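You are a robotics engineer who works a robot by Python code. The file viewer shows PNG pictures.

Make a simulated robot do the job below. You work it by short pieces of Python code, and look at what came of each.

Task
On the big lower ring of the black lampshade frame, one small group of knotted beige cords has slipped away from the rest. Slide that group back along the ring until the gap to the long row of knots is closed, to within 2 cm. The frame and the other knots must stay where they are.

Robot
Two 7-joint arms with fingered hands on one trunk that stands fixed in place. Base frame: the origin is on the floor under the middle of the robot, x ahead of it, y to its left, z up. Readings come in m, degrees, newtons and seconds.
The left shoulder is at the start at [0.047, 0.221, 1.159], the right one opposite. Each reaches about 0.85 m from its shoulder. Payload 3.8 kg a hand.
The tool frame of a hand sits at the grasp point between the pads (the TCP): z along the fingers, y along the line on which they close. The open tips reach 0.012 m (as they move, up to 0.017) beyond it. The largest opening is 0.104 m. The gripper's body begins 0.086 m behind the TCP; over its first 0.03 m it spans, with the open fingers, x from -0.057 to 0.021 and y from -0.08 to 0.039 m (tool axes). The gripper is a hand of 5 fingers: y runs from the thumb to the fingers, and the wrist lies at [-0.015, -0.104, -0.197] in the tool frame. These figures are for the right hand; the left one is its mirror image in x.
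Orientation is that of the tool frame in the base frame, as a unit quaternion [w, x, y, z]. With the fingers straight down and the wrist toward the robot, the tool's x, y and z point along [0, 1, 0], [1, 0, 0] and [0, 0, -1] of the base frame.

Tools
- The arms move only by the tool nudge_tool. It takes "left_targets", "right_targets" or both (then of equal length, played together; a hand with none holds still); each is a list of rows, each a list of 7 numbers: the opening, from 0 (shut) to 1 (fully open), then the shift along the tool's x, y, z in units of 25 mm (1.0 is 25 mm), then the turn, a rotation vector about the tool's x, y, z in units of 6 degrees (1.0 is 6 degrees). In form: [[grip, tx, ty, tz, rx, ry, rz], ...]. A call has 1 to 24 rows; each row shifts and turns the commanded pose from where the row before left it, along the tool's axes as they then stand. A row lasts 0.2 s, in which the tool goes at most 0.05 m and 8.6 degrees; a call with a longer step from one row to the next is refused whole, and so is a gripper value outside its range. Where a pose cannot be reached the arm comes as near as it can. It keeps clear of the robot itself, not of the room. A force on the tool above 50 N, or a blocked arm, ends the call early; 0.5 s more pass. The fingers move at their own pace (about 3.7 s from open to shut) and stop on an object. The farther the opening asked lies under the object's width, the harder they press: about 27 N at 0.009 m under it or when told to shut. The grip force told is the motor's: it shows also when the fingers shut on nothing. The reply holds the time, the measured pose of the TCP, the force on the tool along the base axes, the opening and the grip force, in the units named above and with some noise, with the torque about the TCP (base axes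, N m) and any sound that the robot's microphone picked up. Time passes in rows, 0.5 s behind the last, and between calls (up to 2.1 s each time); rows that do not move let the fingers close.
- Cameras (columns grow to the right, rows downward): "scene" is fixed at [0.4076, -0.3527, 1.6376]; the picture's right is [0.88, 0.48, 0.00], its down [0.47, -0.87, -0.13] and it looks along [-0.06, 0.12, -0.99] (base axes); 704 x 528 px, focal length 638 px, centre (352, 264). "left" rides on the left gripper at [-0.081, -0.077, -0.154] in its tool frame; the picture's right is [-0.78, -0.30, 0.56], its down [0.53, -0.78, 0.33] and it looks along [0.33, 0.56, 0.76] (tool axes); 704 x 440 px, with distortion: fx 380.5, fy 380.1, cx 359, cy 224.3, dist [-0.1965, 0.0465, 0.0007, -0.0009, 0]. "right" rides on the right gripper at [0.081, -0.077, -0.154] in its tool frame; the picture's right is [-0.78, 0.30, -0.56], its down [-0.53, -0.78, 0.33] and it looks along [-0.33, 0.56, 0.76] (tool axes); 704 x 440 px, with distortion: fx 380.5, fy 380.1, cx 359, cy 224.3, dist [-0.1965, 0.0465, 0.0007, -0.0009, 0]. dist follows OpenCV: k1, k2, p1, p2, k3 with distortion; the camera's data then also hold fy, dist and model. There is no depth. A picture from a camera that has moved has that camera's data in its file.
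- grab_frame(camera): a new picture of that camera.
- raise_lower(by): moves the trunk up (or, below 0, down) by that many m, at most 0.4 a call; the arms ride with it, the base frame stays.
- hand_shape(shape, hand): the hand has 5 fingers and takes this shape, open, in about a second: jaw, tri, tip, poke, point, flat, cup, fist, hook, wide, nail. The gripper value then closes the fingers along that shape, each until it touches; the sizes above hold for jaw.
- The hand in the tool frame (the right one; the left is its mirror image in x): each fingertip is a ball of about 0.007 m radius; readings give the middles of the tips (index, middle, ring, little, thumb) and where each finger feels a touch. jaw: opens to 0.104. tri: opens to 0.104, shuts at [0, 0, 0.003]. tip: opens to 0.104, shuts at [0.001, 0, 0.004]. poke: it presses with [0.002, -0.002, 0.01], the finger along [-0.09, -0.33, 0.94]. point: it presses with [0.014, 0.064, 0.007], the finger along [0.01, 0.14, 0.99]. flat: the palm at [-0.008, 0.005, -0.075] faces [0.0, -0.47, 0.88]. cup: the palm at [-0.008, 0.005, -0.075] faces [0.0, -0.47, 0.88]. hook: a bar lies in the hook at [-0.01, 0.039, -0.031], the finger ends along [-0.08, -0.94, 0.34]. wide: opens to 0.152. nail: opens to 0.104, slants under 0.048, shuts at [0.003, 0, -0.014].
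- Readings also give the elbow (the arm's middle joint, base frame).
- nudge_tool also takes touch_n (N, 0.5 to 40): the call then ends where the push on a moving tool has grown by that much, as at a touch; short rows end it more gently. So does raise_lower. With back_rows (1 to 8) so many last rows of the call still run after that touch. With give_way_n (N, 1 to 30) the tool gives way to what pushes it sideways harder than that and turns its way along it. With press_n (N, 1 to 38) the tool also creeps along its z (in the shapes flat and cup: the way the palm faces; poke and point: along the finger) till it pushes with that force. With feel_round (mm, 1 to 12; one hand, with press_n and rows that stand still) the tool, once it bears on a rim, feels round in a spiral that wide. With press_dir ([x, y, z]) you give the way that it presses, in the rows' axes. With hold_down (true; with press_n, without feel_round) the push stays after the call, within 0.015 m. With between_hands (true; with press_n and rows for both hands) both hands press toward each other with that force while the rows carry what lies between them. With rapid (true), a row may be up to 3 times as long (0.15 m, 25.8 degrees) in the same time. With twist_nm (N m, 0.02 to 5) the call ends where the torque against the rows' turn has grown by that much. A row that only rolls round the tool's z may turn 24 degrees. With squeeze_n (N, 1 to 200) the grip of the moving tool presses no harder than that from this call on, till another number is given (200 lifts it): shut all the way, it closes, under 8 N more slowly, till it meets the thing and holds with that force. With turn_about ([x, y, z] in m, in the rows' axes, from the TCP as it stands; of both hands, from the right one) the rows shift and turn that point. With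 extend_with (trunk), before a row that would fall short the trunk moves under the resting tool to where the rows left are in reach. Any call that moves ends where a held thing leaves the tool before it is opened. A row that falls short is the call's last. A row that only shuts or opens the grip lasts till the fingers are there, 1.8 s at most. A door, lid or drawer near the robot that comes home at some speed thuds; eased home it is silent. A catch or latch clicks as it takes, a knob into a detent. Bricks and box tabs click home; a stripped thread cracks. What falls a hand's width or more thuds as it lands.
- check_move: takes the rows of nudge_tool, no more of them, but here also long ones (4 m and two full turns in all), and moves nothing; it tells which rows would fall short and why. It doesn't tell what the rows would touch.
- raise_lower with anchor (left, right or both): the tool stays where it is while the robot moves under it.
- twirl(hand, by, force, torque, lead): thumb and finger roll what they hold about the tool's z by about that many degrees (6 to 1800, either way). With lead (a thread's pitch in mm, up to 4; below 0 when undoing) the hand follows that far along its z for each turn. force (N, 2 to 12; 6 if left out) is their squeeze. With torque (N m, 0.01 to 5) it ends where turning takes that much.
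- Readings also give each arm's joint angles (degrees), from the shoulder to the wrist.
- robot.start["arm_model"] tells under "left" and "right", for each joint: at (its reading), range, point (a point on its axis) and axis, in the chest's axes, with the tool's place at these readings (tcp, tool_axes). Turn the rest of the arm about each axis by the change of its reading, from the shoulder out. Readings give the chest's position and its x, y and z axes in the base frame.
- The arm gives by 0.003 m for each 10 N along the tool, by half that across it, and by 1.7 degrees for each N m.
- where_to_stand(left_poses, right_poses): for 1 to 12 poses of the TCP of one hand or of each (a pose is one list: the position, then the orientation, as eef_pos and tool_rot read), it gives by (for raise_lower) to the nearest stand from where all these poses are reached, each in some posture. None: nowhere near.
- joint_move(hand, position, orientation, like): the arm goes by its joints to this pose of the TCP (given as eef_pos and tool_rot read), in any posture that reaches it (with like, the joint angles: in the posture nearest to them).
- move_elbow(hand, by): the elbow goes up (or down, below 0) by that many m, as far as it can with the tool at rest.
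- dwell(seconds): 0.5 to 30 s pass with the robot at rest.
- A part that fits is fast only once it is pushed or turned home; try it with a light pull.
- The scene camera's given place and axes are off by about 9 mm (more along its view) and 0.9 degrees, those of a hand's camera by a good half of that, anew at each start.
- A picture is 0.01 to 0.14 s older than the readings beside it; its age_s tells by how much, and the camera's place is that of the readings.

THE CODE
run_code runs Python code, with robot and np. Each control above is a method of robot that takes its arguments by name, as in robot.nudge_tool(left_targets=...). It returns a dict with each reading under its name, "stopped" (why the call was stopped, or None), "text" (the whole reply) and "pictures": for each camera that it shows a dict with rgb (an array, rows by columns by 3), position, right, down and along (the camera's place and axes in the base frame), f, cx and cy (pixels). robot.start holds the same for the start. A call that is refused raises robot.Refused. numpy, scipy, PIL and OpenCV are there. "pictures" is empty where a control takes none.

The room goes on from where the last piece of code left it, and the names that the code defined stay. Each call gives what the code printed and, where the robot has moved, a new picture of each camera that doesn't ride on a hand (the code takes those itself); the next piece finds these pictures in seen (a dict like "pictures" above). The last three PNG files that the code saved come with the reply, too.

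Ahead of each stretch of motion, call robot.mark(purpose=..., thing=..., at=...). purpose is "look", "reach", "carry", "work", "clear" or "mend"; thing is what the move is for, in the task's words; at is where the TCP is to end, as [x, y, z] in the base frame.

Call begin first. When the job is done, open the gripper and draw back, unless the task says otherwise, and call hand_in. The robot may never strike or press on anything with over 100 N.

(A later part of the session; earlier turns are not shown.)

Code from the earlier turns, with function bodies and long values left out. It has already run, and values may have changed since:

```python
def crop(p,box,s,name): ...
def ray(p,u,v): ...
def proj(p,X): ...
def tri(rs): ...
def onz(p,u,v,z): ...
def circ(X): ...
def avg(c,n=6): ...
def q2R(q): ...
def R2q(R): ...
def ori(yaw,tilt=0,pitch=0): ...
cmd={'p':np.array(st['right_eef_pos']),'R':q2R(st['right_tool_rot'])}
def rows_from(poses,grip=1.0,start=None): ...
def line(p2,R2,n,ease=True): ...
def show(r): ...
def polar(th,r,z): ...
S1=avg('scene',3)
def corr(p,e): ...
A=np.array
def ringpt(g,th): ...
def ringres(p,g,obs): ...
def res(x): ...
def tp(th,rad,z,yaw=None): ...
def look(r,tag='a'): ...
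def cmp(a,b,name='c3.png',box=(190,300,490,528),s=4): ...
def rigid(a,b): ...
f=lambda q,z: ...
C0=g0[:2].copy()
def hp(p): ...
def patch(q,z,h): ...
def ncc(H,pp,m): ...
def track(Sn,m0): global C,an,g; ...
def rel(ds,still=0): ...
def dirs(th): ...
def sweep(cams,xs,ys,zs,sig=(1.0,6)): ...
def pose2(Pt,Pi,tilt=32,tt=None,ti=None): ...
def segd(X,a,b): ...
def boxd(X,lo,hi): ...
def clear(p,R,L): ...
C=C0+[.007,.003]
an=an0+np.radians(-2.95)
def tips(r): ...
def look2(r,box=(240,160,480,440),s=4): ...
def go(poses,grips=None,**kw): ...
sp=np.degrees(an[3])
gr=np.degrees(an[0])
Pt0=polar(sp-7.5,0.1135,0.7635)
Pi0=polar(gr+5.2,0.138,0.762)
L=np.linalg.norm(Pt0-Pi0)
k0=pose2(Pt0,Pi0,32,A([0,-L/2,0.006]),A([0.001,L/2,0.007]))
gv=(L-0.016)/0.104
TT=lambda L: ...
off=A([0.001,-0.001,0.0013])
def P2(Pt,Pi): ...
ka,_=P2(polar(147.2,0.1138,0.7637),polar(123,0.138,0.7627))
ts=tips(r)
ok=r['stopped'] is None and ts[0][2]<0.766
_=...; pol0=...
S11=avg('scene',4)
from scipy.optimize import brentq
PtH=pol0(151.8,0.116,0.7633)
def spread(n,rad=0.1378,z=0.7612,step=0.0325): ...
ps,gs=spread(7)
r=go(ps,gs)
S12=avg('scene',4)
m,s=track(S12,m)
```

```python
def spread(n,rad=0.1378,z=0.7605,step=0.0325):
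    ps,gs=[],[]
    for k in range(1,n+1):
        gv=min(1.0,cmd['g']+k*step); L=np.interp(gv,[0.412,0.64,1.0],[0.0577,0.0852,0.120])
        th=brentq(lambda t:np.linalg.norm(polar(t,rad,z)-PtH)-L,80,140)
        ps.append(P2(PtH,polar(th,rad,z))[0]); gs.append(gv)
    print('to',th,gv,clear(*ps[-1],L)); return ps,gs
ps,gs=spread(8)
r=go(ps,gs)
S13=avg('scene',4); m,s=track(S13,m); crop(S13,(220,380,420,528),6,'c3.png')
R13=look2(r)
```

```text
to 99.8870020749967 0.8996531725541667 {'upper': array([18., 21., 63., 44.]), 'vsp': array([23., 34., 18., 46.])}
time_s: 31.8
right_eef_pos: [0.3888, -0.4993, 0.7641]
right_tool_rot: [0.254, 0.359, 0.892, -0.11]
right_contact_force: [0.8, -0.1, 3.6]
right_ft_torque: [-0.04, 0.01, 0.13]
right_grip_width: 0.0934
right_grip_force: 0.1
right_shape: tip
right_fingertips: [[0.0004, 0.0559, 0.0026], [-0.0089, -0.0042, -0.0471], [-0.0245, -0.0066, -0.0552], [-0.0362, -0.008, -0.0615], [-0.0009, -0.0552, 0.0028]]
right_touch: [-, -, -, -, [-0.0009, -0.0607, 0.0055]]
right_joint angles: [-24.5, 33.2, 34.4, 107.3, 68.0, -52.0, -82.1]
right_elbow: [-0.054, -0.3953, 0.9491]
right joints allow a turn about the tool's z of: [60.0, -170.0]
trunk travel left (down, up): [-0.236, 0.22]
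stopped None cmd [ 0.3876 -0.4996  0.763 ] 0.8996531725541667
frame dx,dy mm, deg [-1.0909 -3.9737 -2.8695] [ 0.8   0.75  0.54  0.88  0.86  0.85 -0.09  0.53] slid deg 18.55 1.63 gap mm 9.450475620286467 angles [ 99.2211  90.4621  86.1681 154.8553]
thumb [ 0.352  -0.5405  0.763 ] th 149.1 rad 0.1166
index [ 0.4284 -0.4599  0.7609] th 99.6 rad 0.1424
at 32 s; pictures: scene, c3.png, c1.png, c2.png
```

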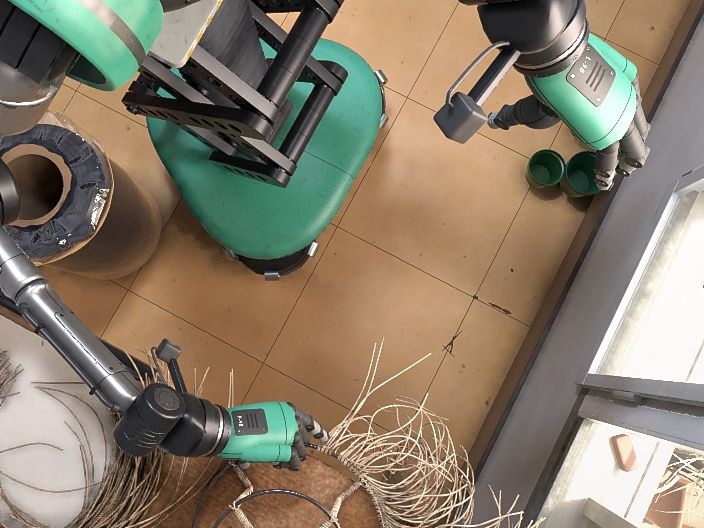

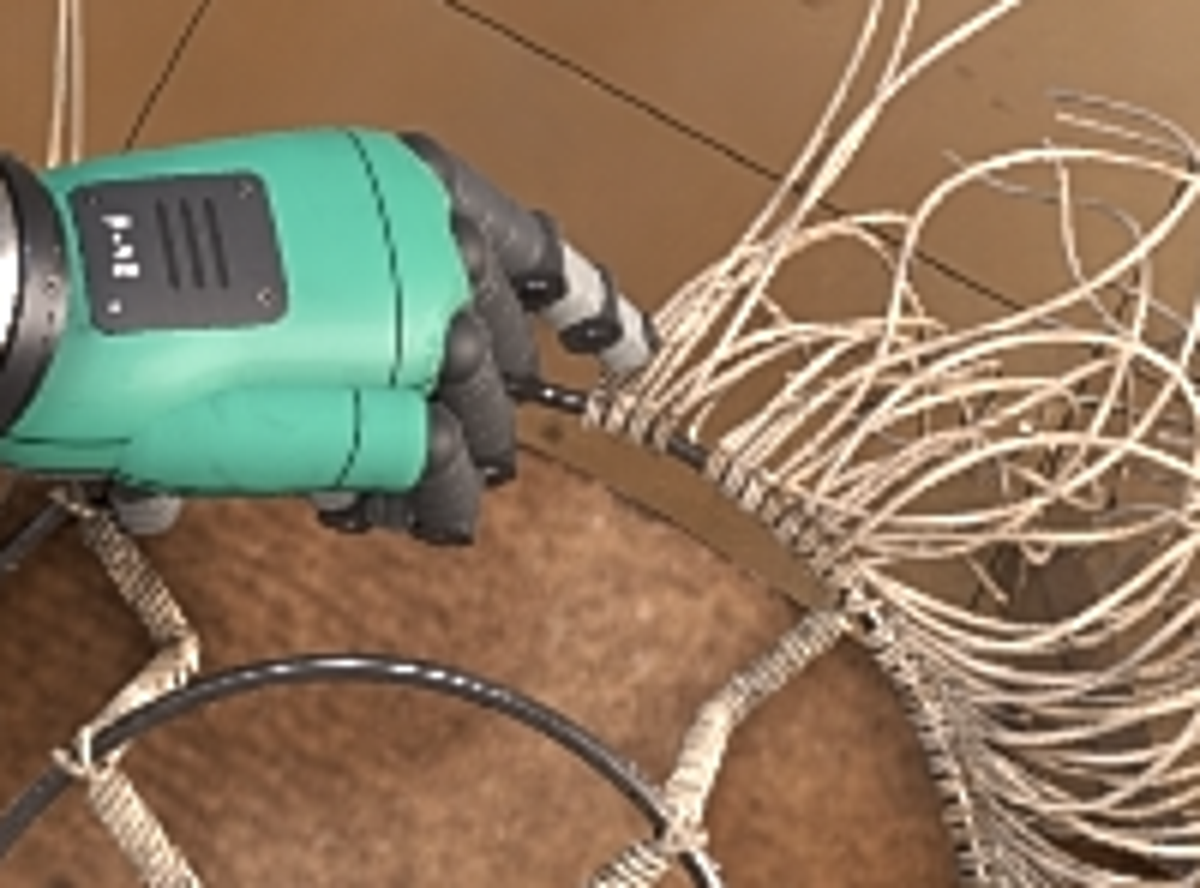

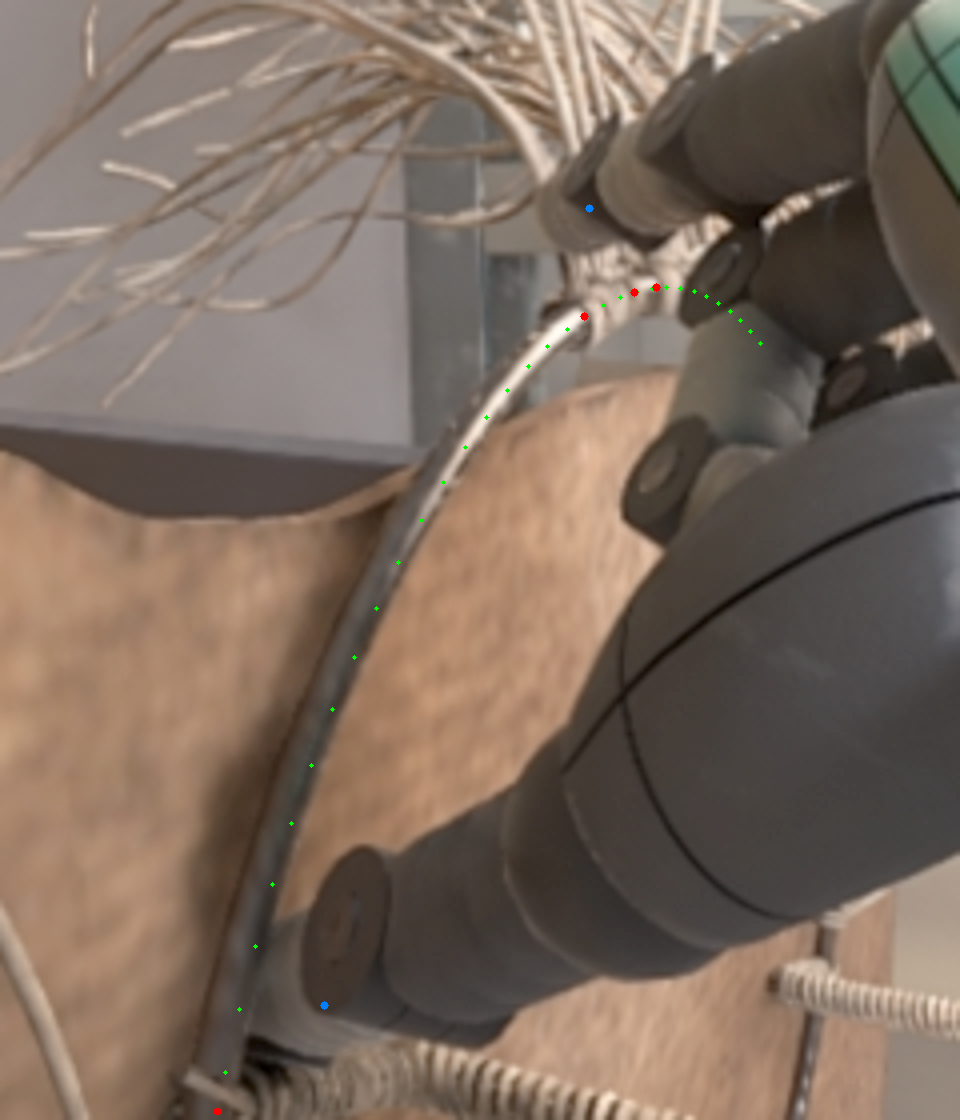

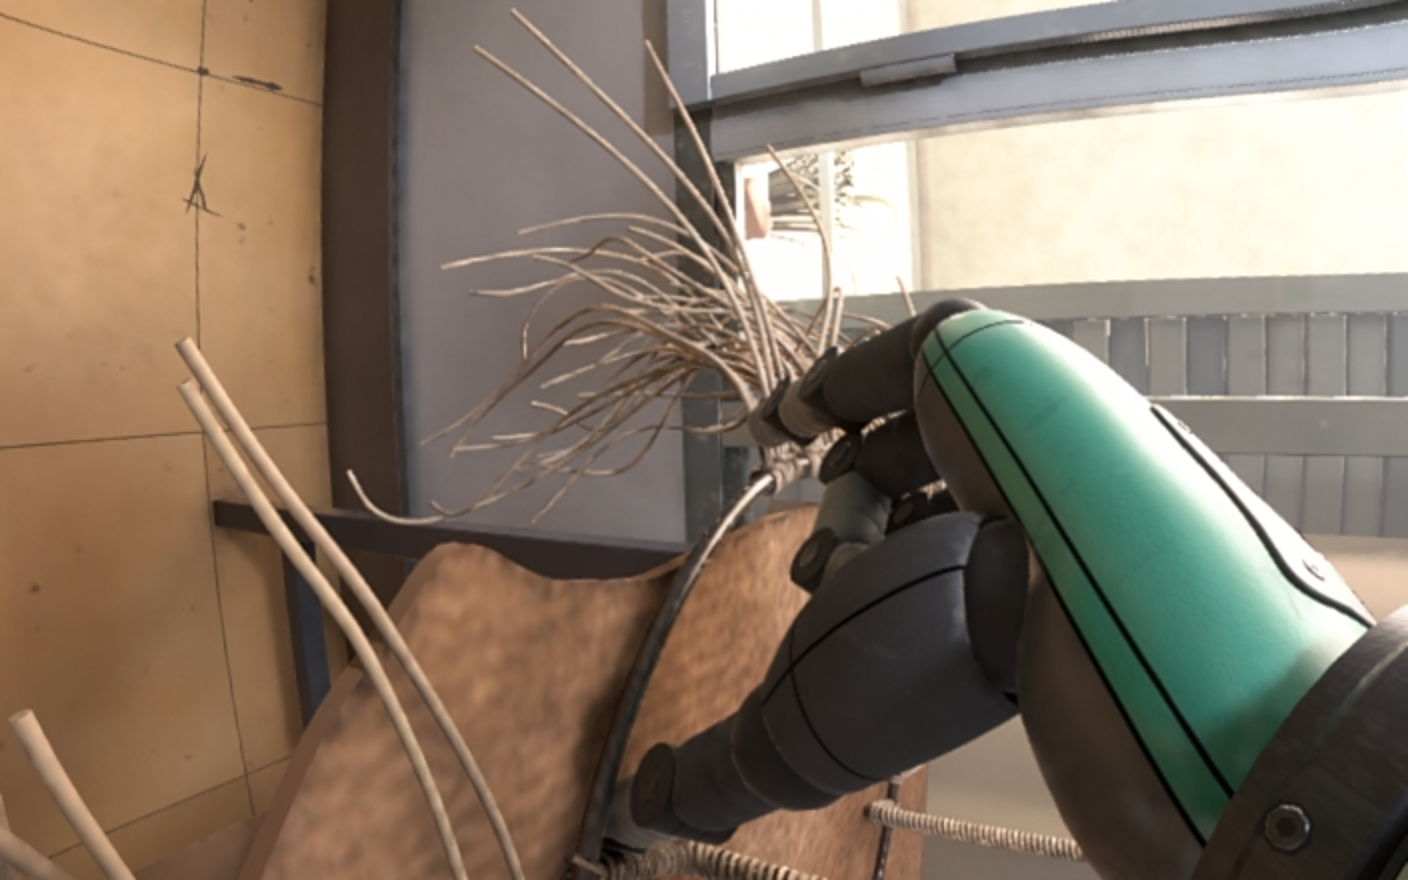

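```python
R=cmd['R']; p0=cmd['p']
ds=[(0.0005,-0.0005,0.001),(0.0005,-0.0005,0.005),(-0.001,0.001,0.014),(-0.006,0.006,0.028),(-0.015,0.017,0.047),(-0.025,0.031,0.070),(-0.034,0.045,0.094),(-0.041,0.056,0.115),(-0.045,0.063,0.129),(-0.046,0.065,0.134)]
ps=[(p0+A(d),R) for d in ds]; gs=[0.85,0.84,0.84,0.84,0.9,0.95,1,1,1,1]
for p,_ in ps: print(clear(p,R,0.115))
ck=robot.check_move(right_targets=rows_from(ps))['text']; print(ck)
if 'every row is in reach' in ck and min(min(v.min() for v in clear(p,R,0.115).values()) for p,_ in ps)>6:
    robot.mark(purpose='clear',thing='small group of knotted beige cords',at=[float(v) for v in ps[-1][0]])
    r=go(ps,gs)
    S14=avg('scene',5); m,s=track(S14,m); R14=avg('right',3)
    crop(S14,(190,380,440,528),6,'c1.png'); crop(R14,(0,0,704,440),2,'c2.png'); cmp(S1,S14,'c3.png',(0,300,570,528),3)
```

```text
{'upper': array([19., 21., 63., 44.]), 'vsp': array([22., 31., 18., 46.])}
{'upper': array([18., 19., 61., 45.]), 'vsp': array([22., 31., 18., 47.])}
{'upper': array([20., 16., 58., 50.]), 'vsp': array([24., 31., 20., 52.])}
{'upper': array([32., 15., 57., 62.]), 'vsp': array([35., 32., 27., 63.])}
{'upper': array([55., 17., 59., 84.]), 'vsp': array([58., 37., 41., 85.])}
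{'upper': array([ 83.,  27.,  62., 110.]), 'vsp': array([ 85.,  49.,  58., 111.])}
{'upper': array([112.,  51.,  71., 137.]), 'vsp': array([114.,  68.,  74., 139.])}
{'upper': array([136.,  74.,  84., 160.]), 'vsp': array([138.,  88.,  88., 162.])}
{'upper': array([152.,  89.,  94., 175.]), 'vsp': array([153., 102.,  98., 177.])}
{'upper': array([157.,  94.,  97., 180.]), 'vsp': array([159., 107., 101., 182.])}
every row is in reach
right fingertips at the last pose, as now bent (base frame): [[0.383, -0.396, 0.895], [0.328, -0.425, 0.943], [0.332, -0.434, 0.958], [0.336, -0.438, 0.97], [0.305, -0.476, 0.896]]
time_s: 34.4
right_eef_pos: [0.3433, -0.4353, 0.8978]
right_tool_rot: [0.253, 0.361, 0.891, -0.11]
right_contact_force: [-1.0, 1.2, 0.4]
right_ft_torque: [0.0, -0.03, 0.01]
right_grip_width: 0.1037
right_grip_force: 0.2
right_shape: tip
right_fingertips: [[-0.0005, 0.058, 0.002], [-0.0089, -0.0042, -0.0471], [-0.0245, -0.0066, -0.0552], [-0.0362, -0.008, -0.0615], [-0.0003, -0.0602, 0.0013]]
right_joint angles: [-34.9, 30.4, 51.0, 136.4, 67.3, -66.7, -63.0]
right_elbow: [-0.1023, -0.3874, 0.969]
right joints allow a turn about the tool's z of: [30.0, -230.0]
trunk travel left (down, up): [-0.236, 0.22]
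stopped None cmd [ 0.3416 -0.4346  0.897 ] 1.0
frame dx,dy mm, deg [-1.1236 -4.2075 -2.9587] [0.82 0.74 0.93 0.94 0.87 0.89 0.24 0.65] slid deg 18.45 1.57 gap mm 9.670561638962965 angles [ 99.2318  90.4729  86.0789 154.766 ]
at 34 s; pictures: scene, c1.png, c2.png, c3.png
```

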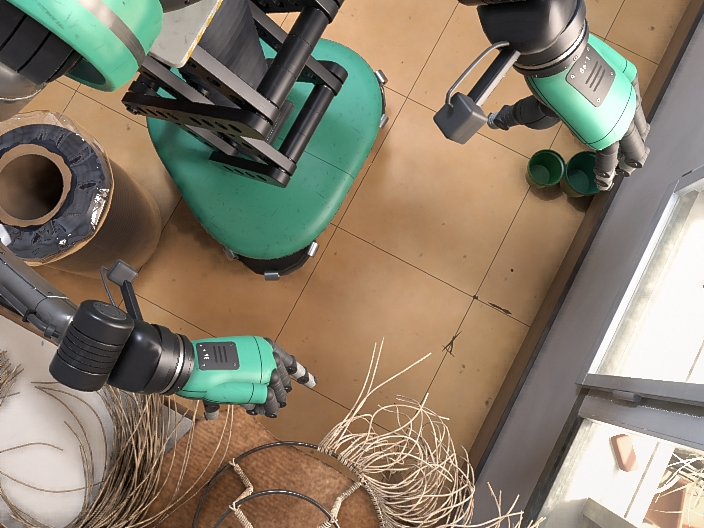

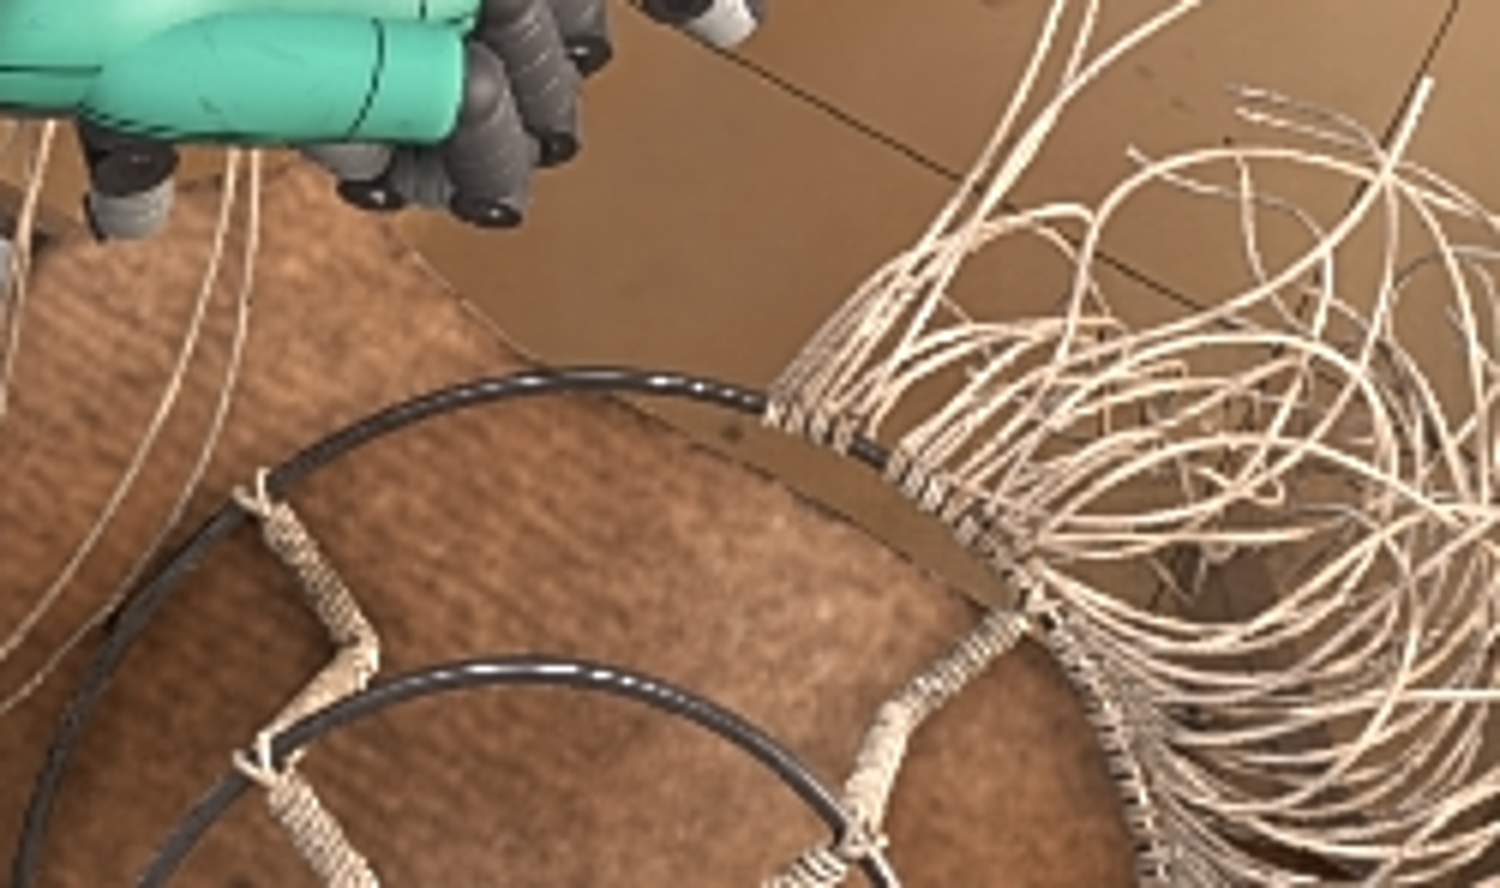

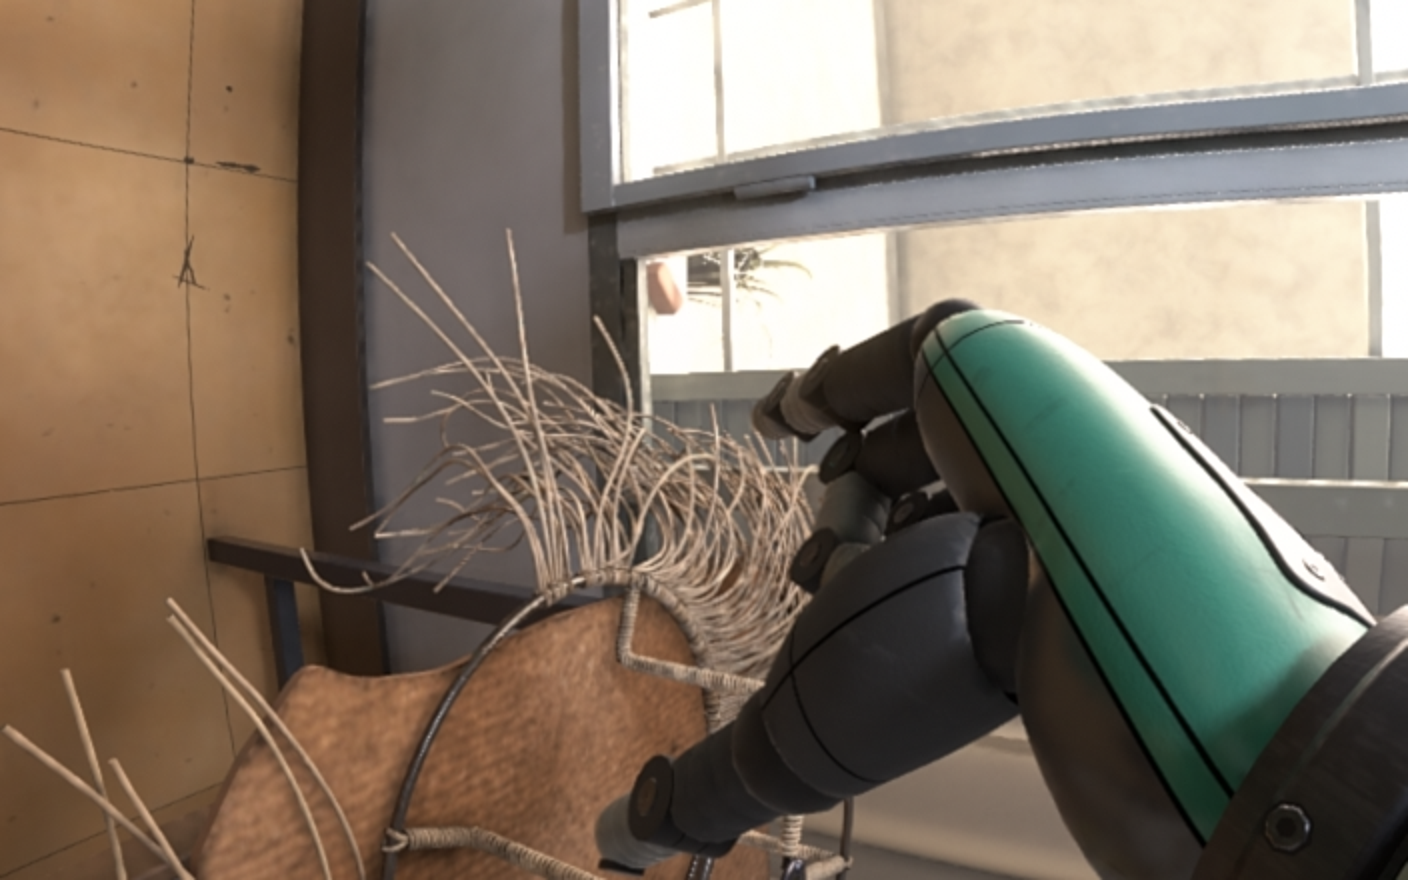

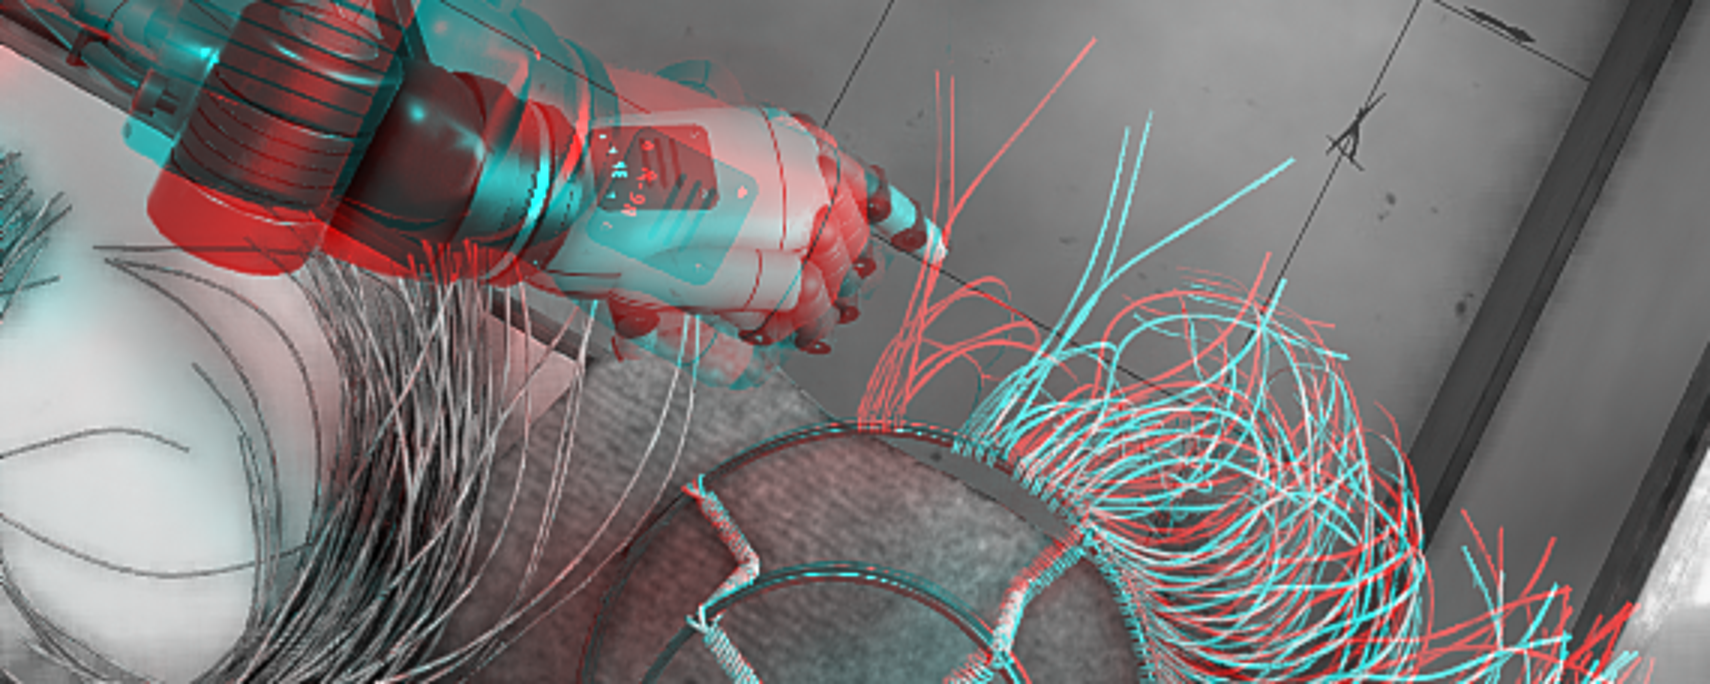

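Request:
hand_in()

```text
Handed in.
```

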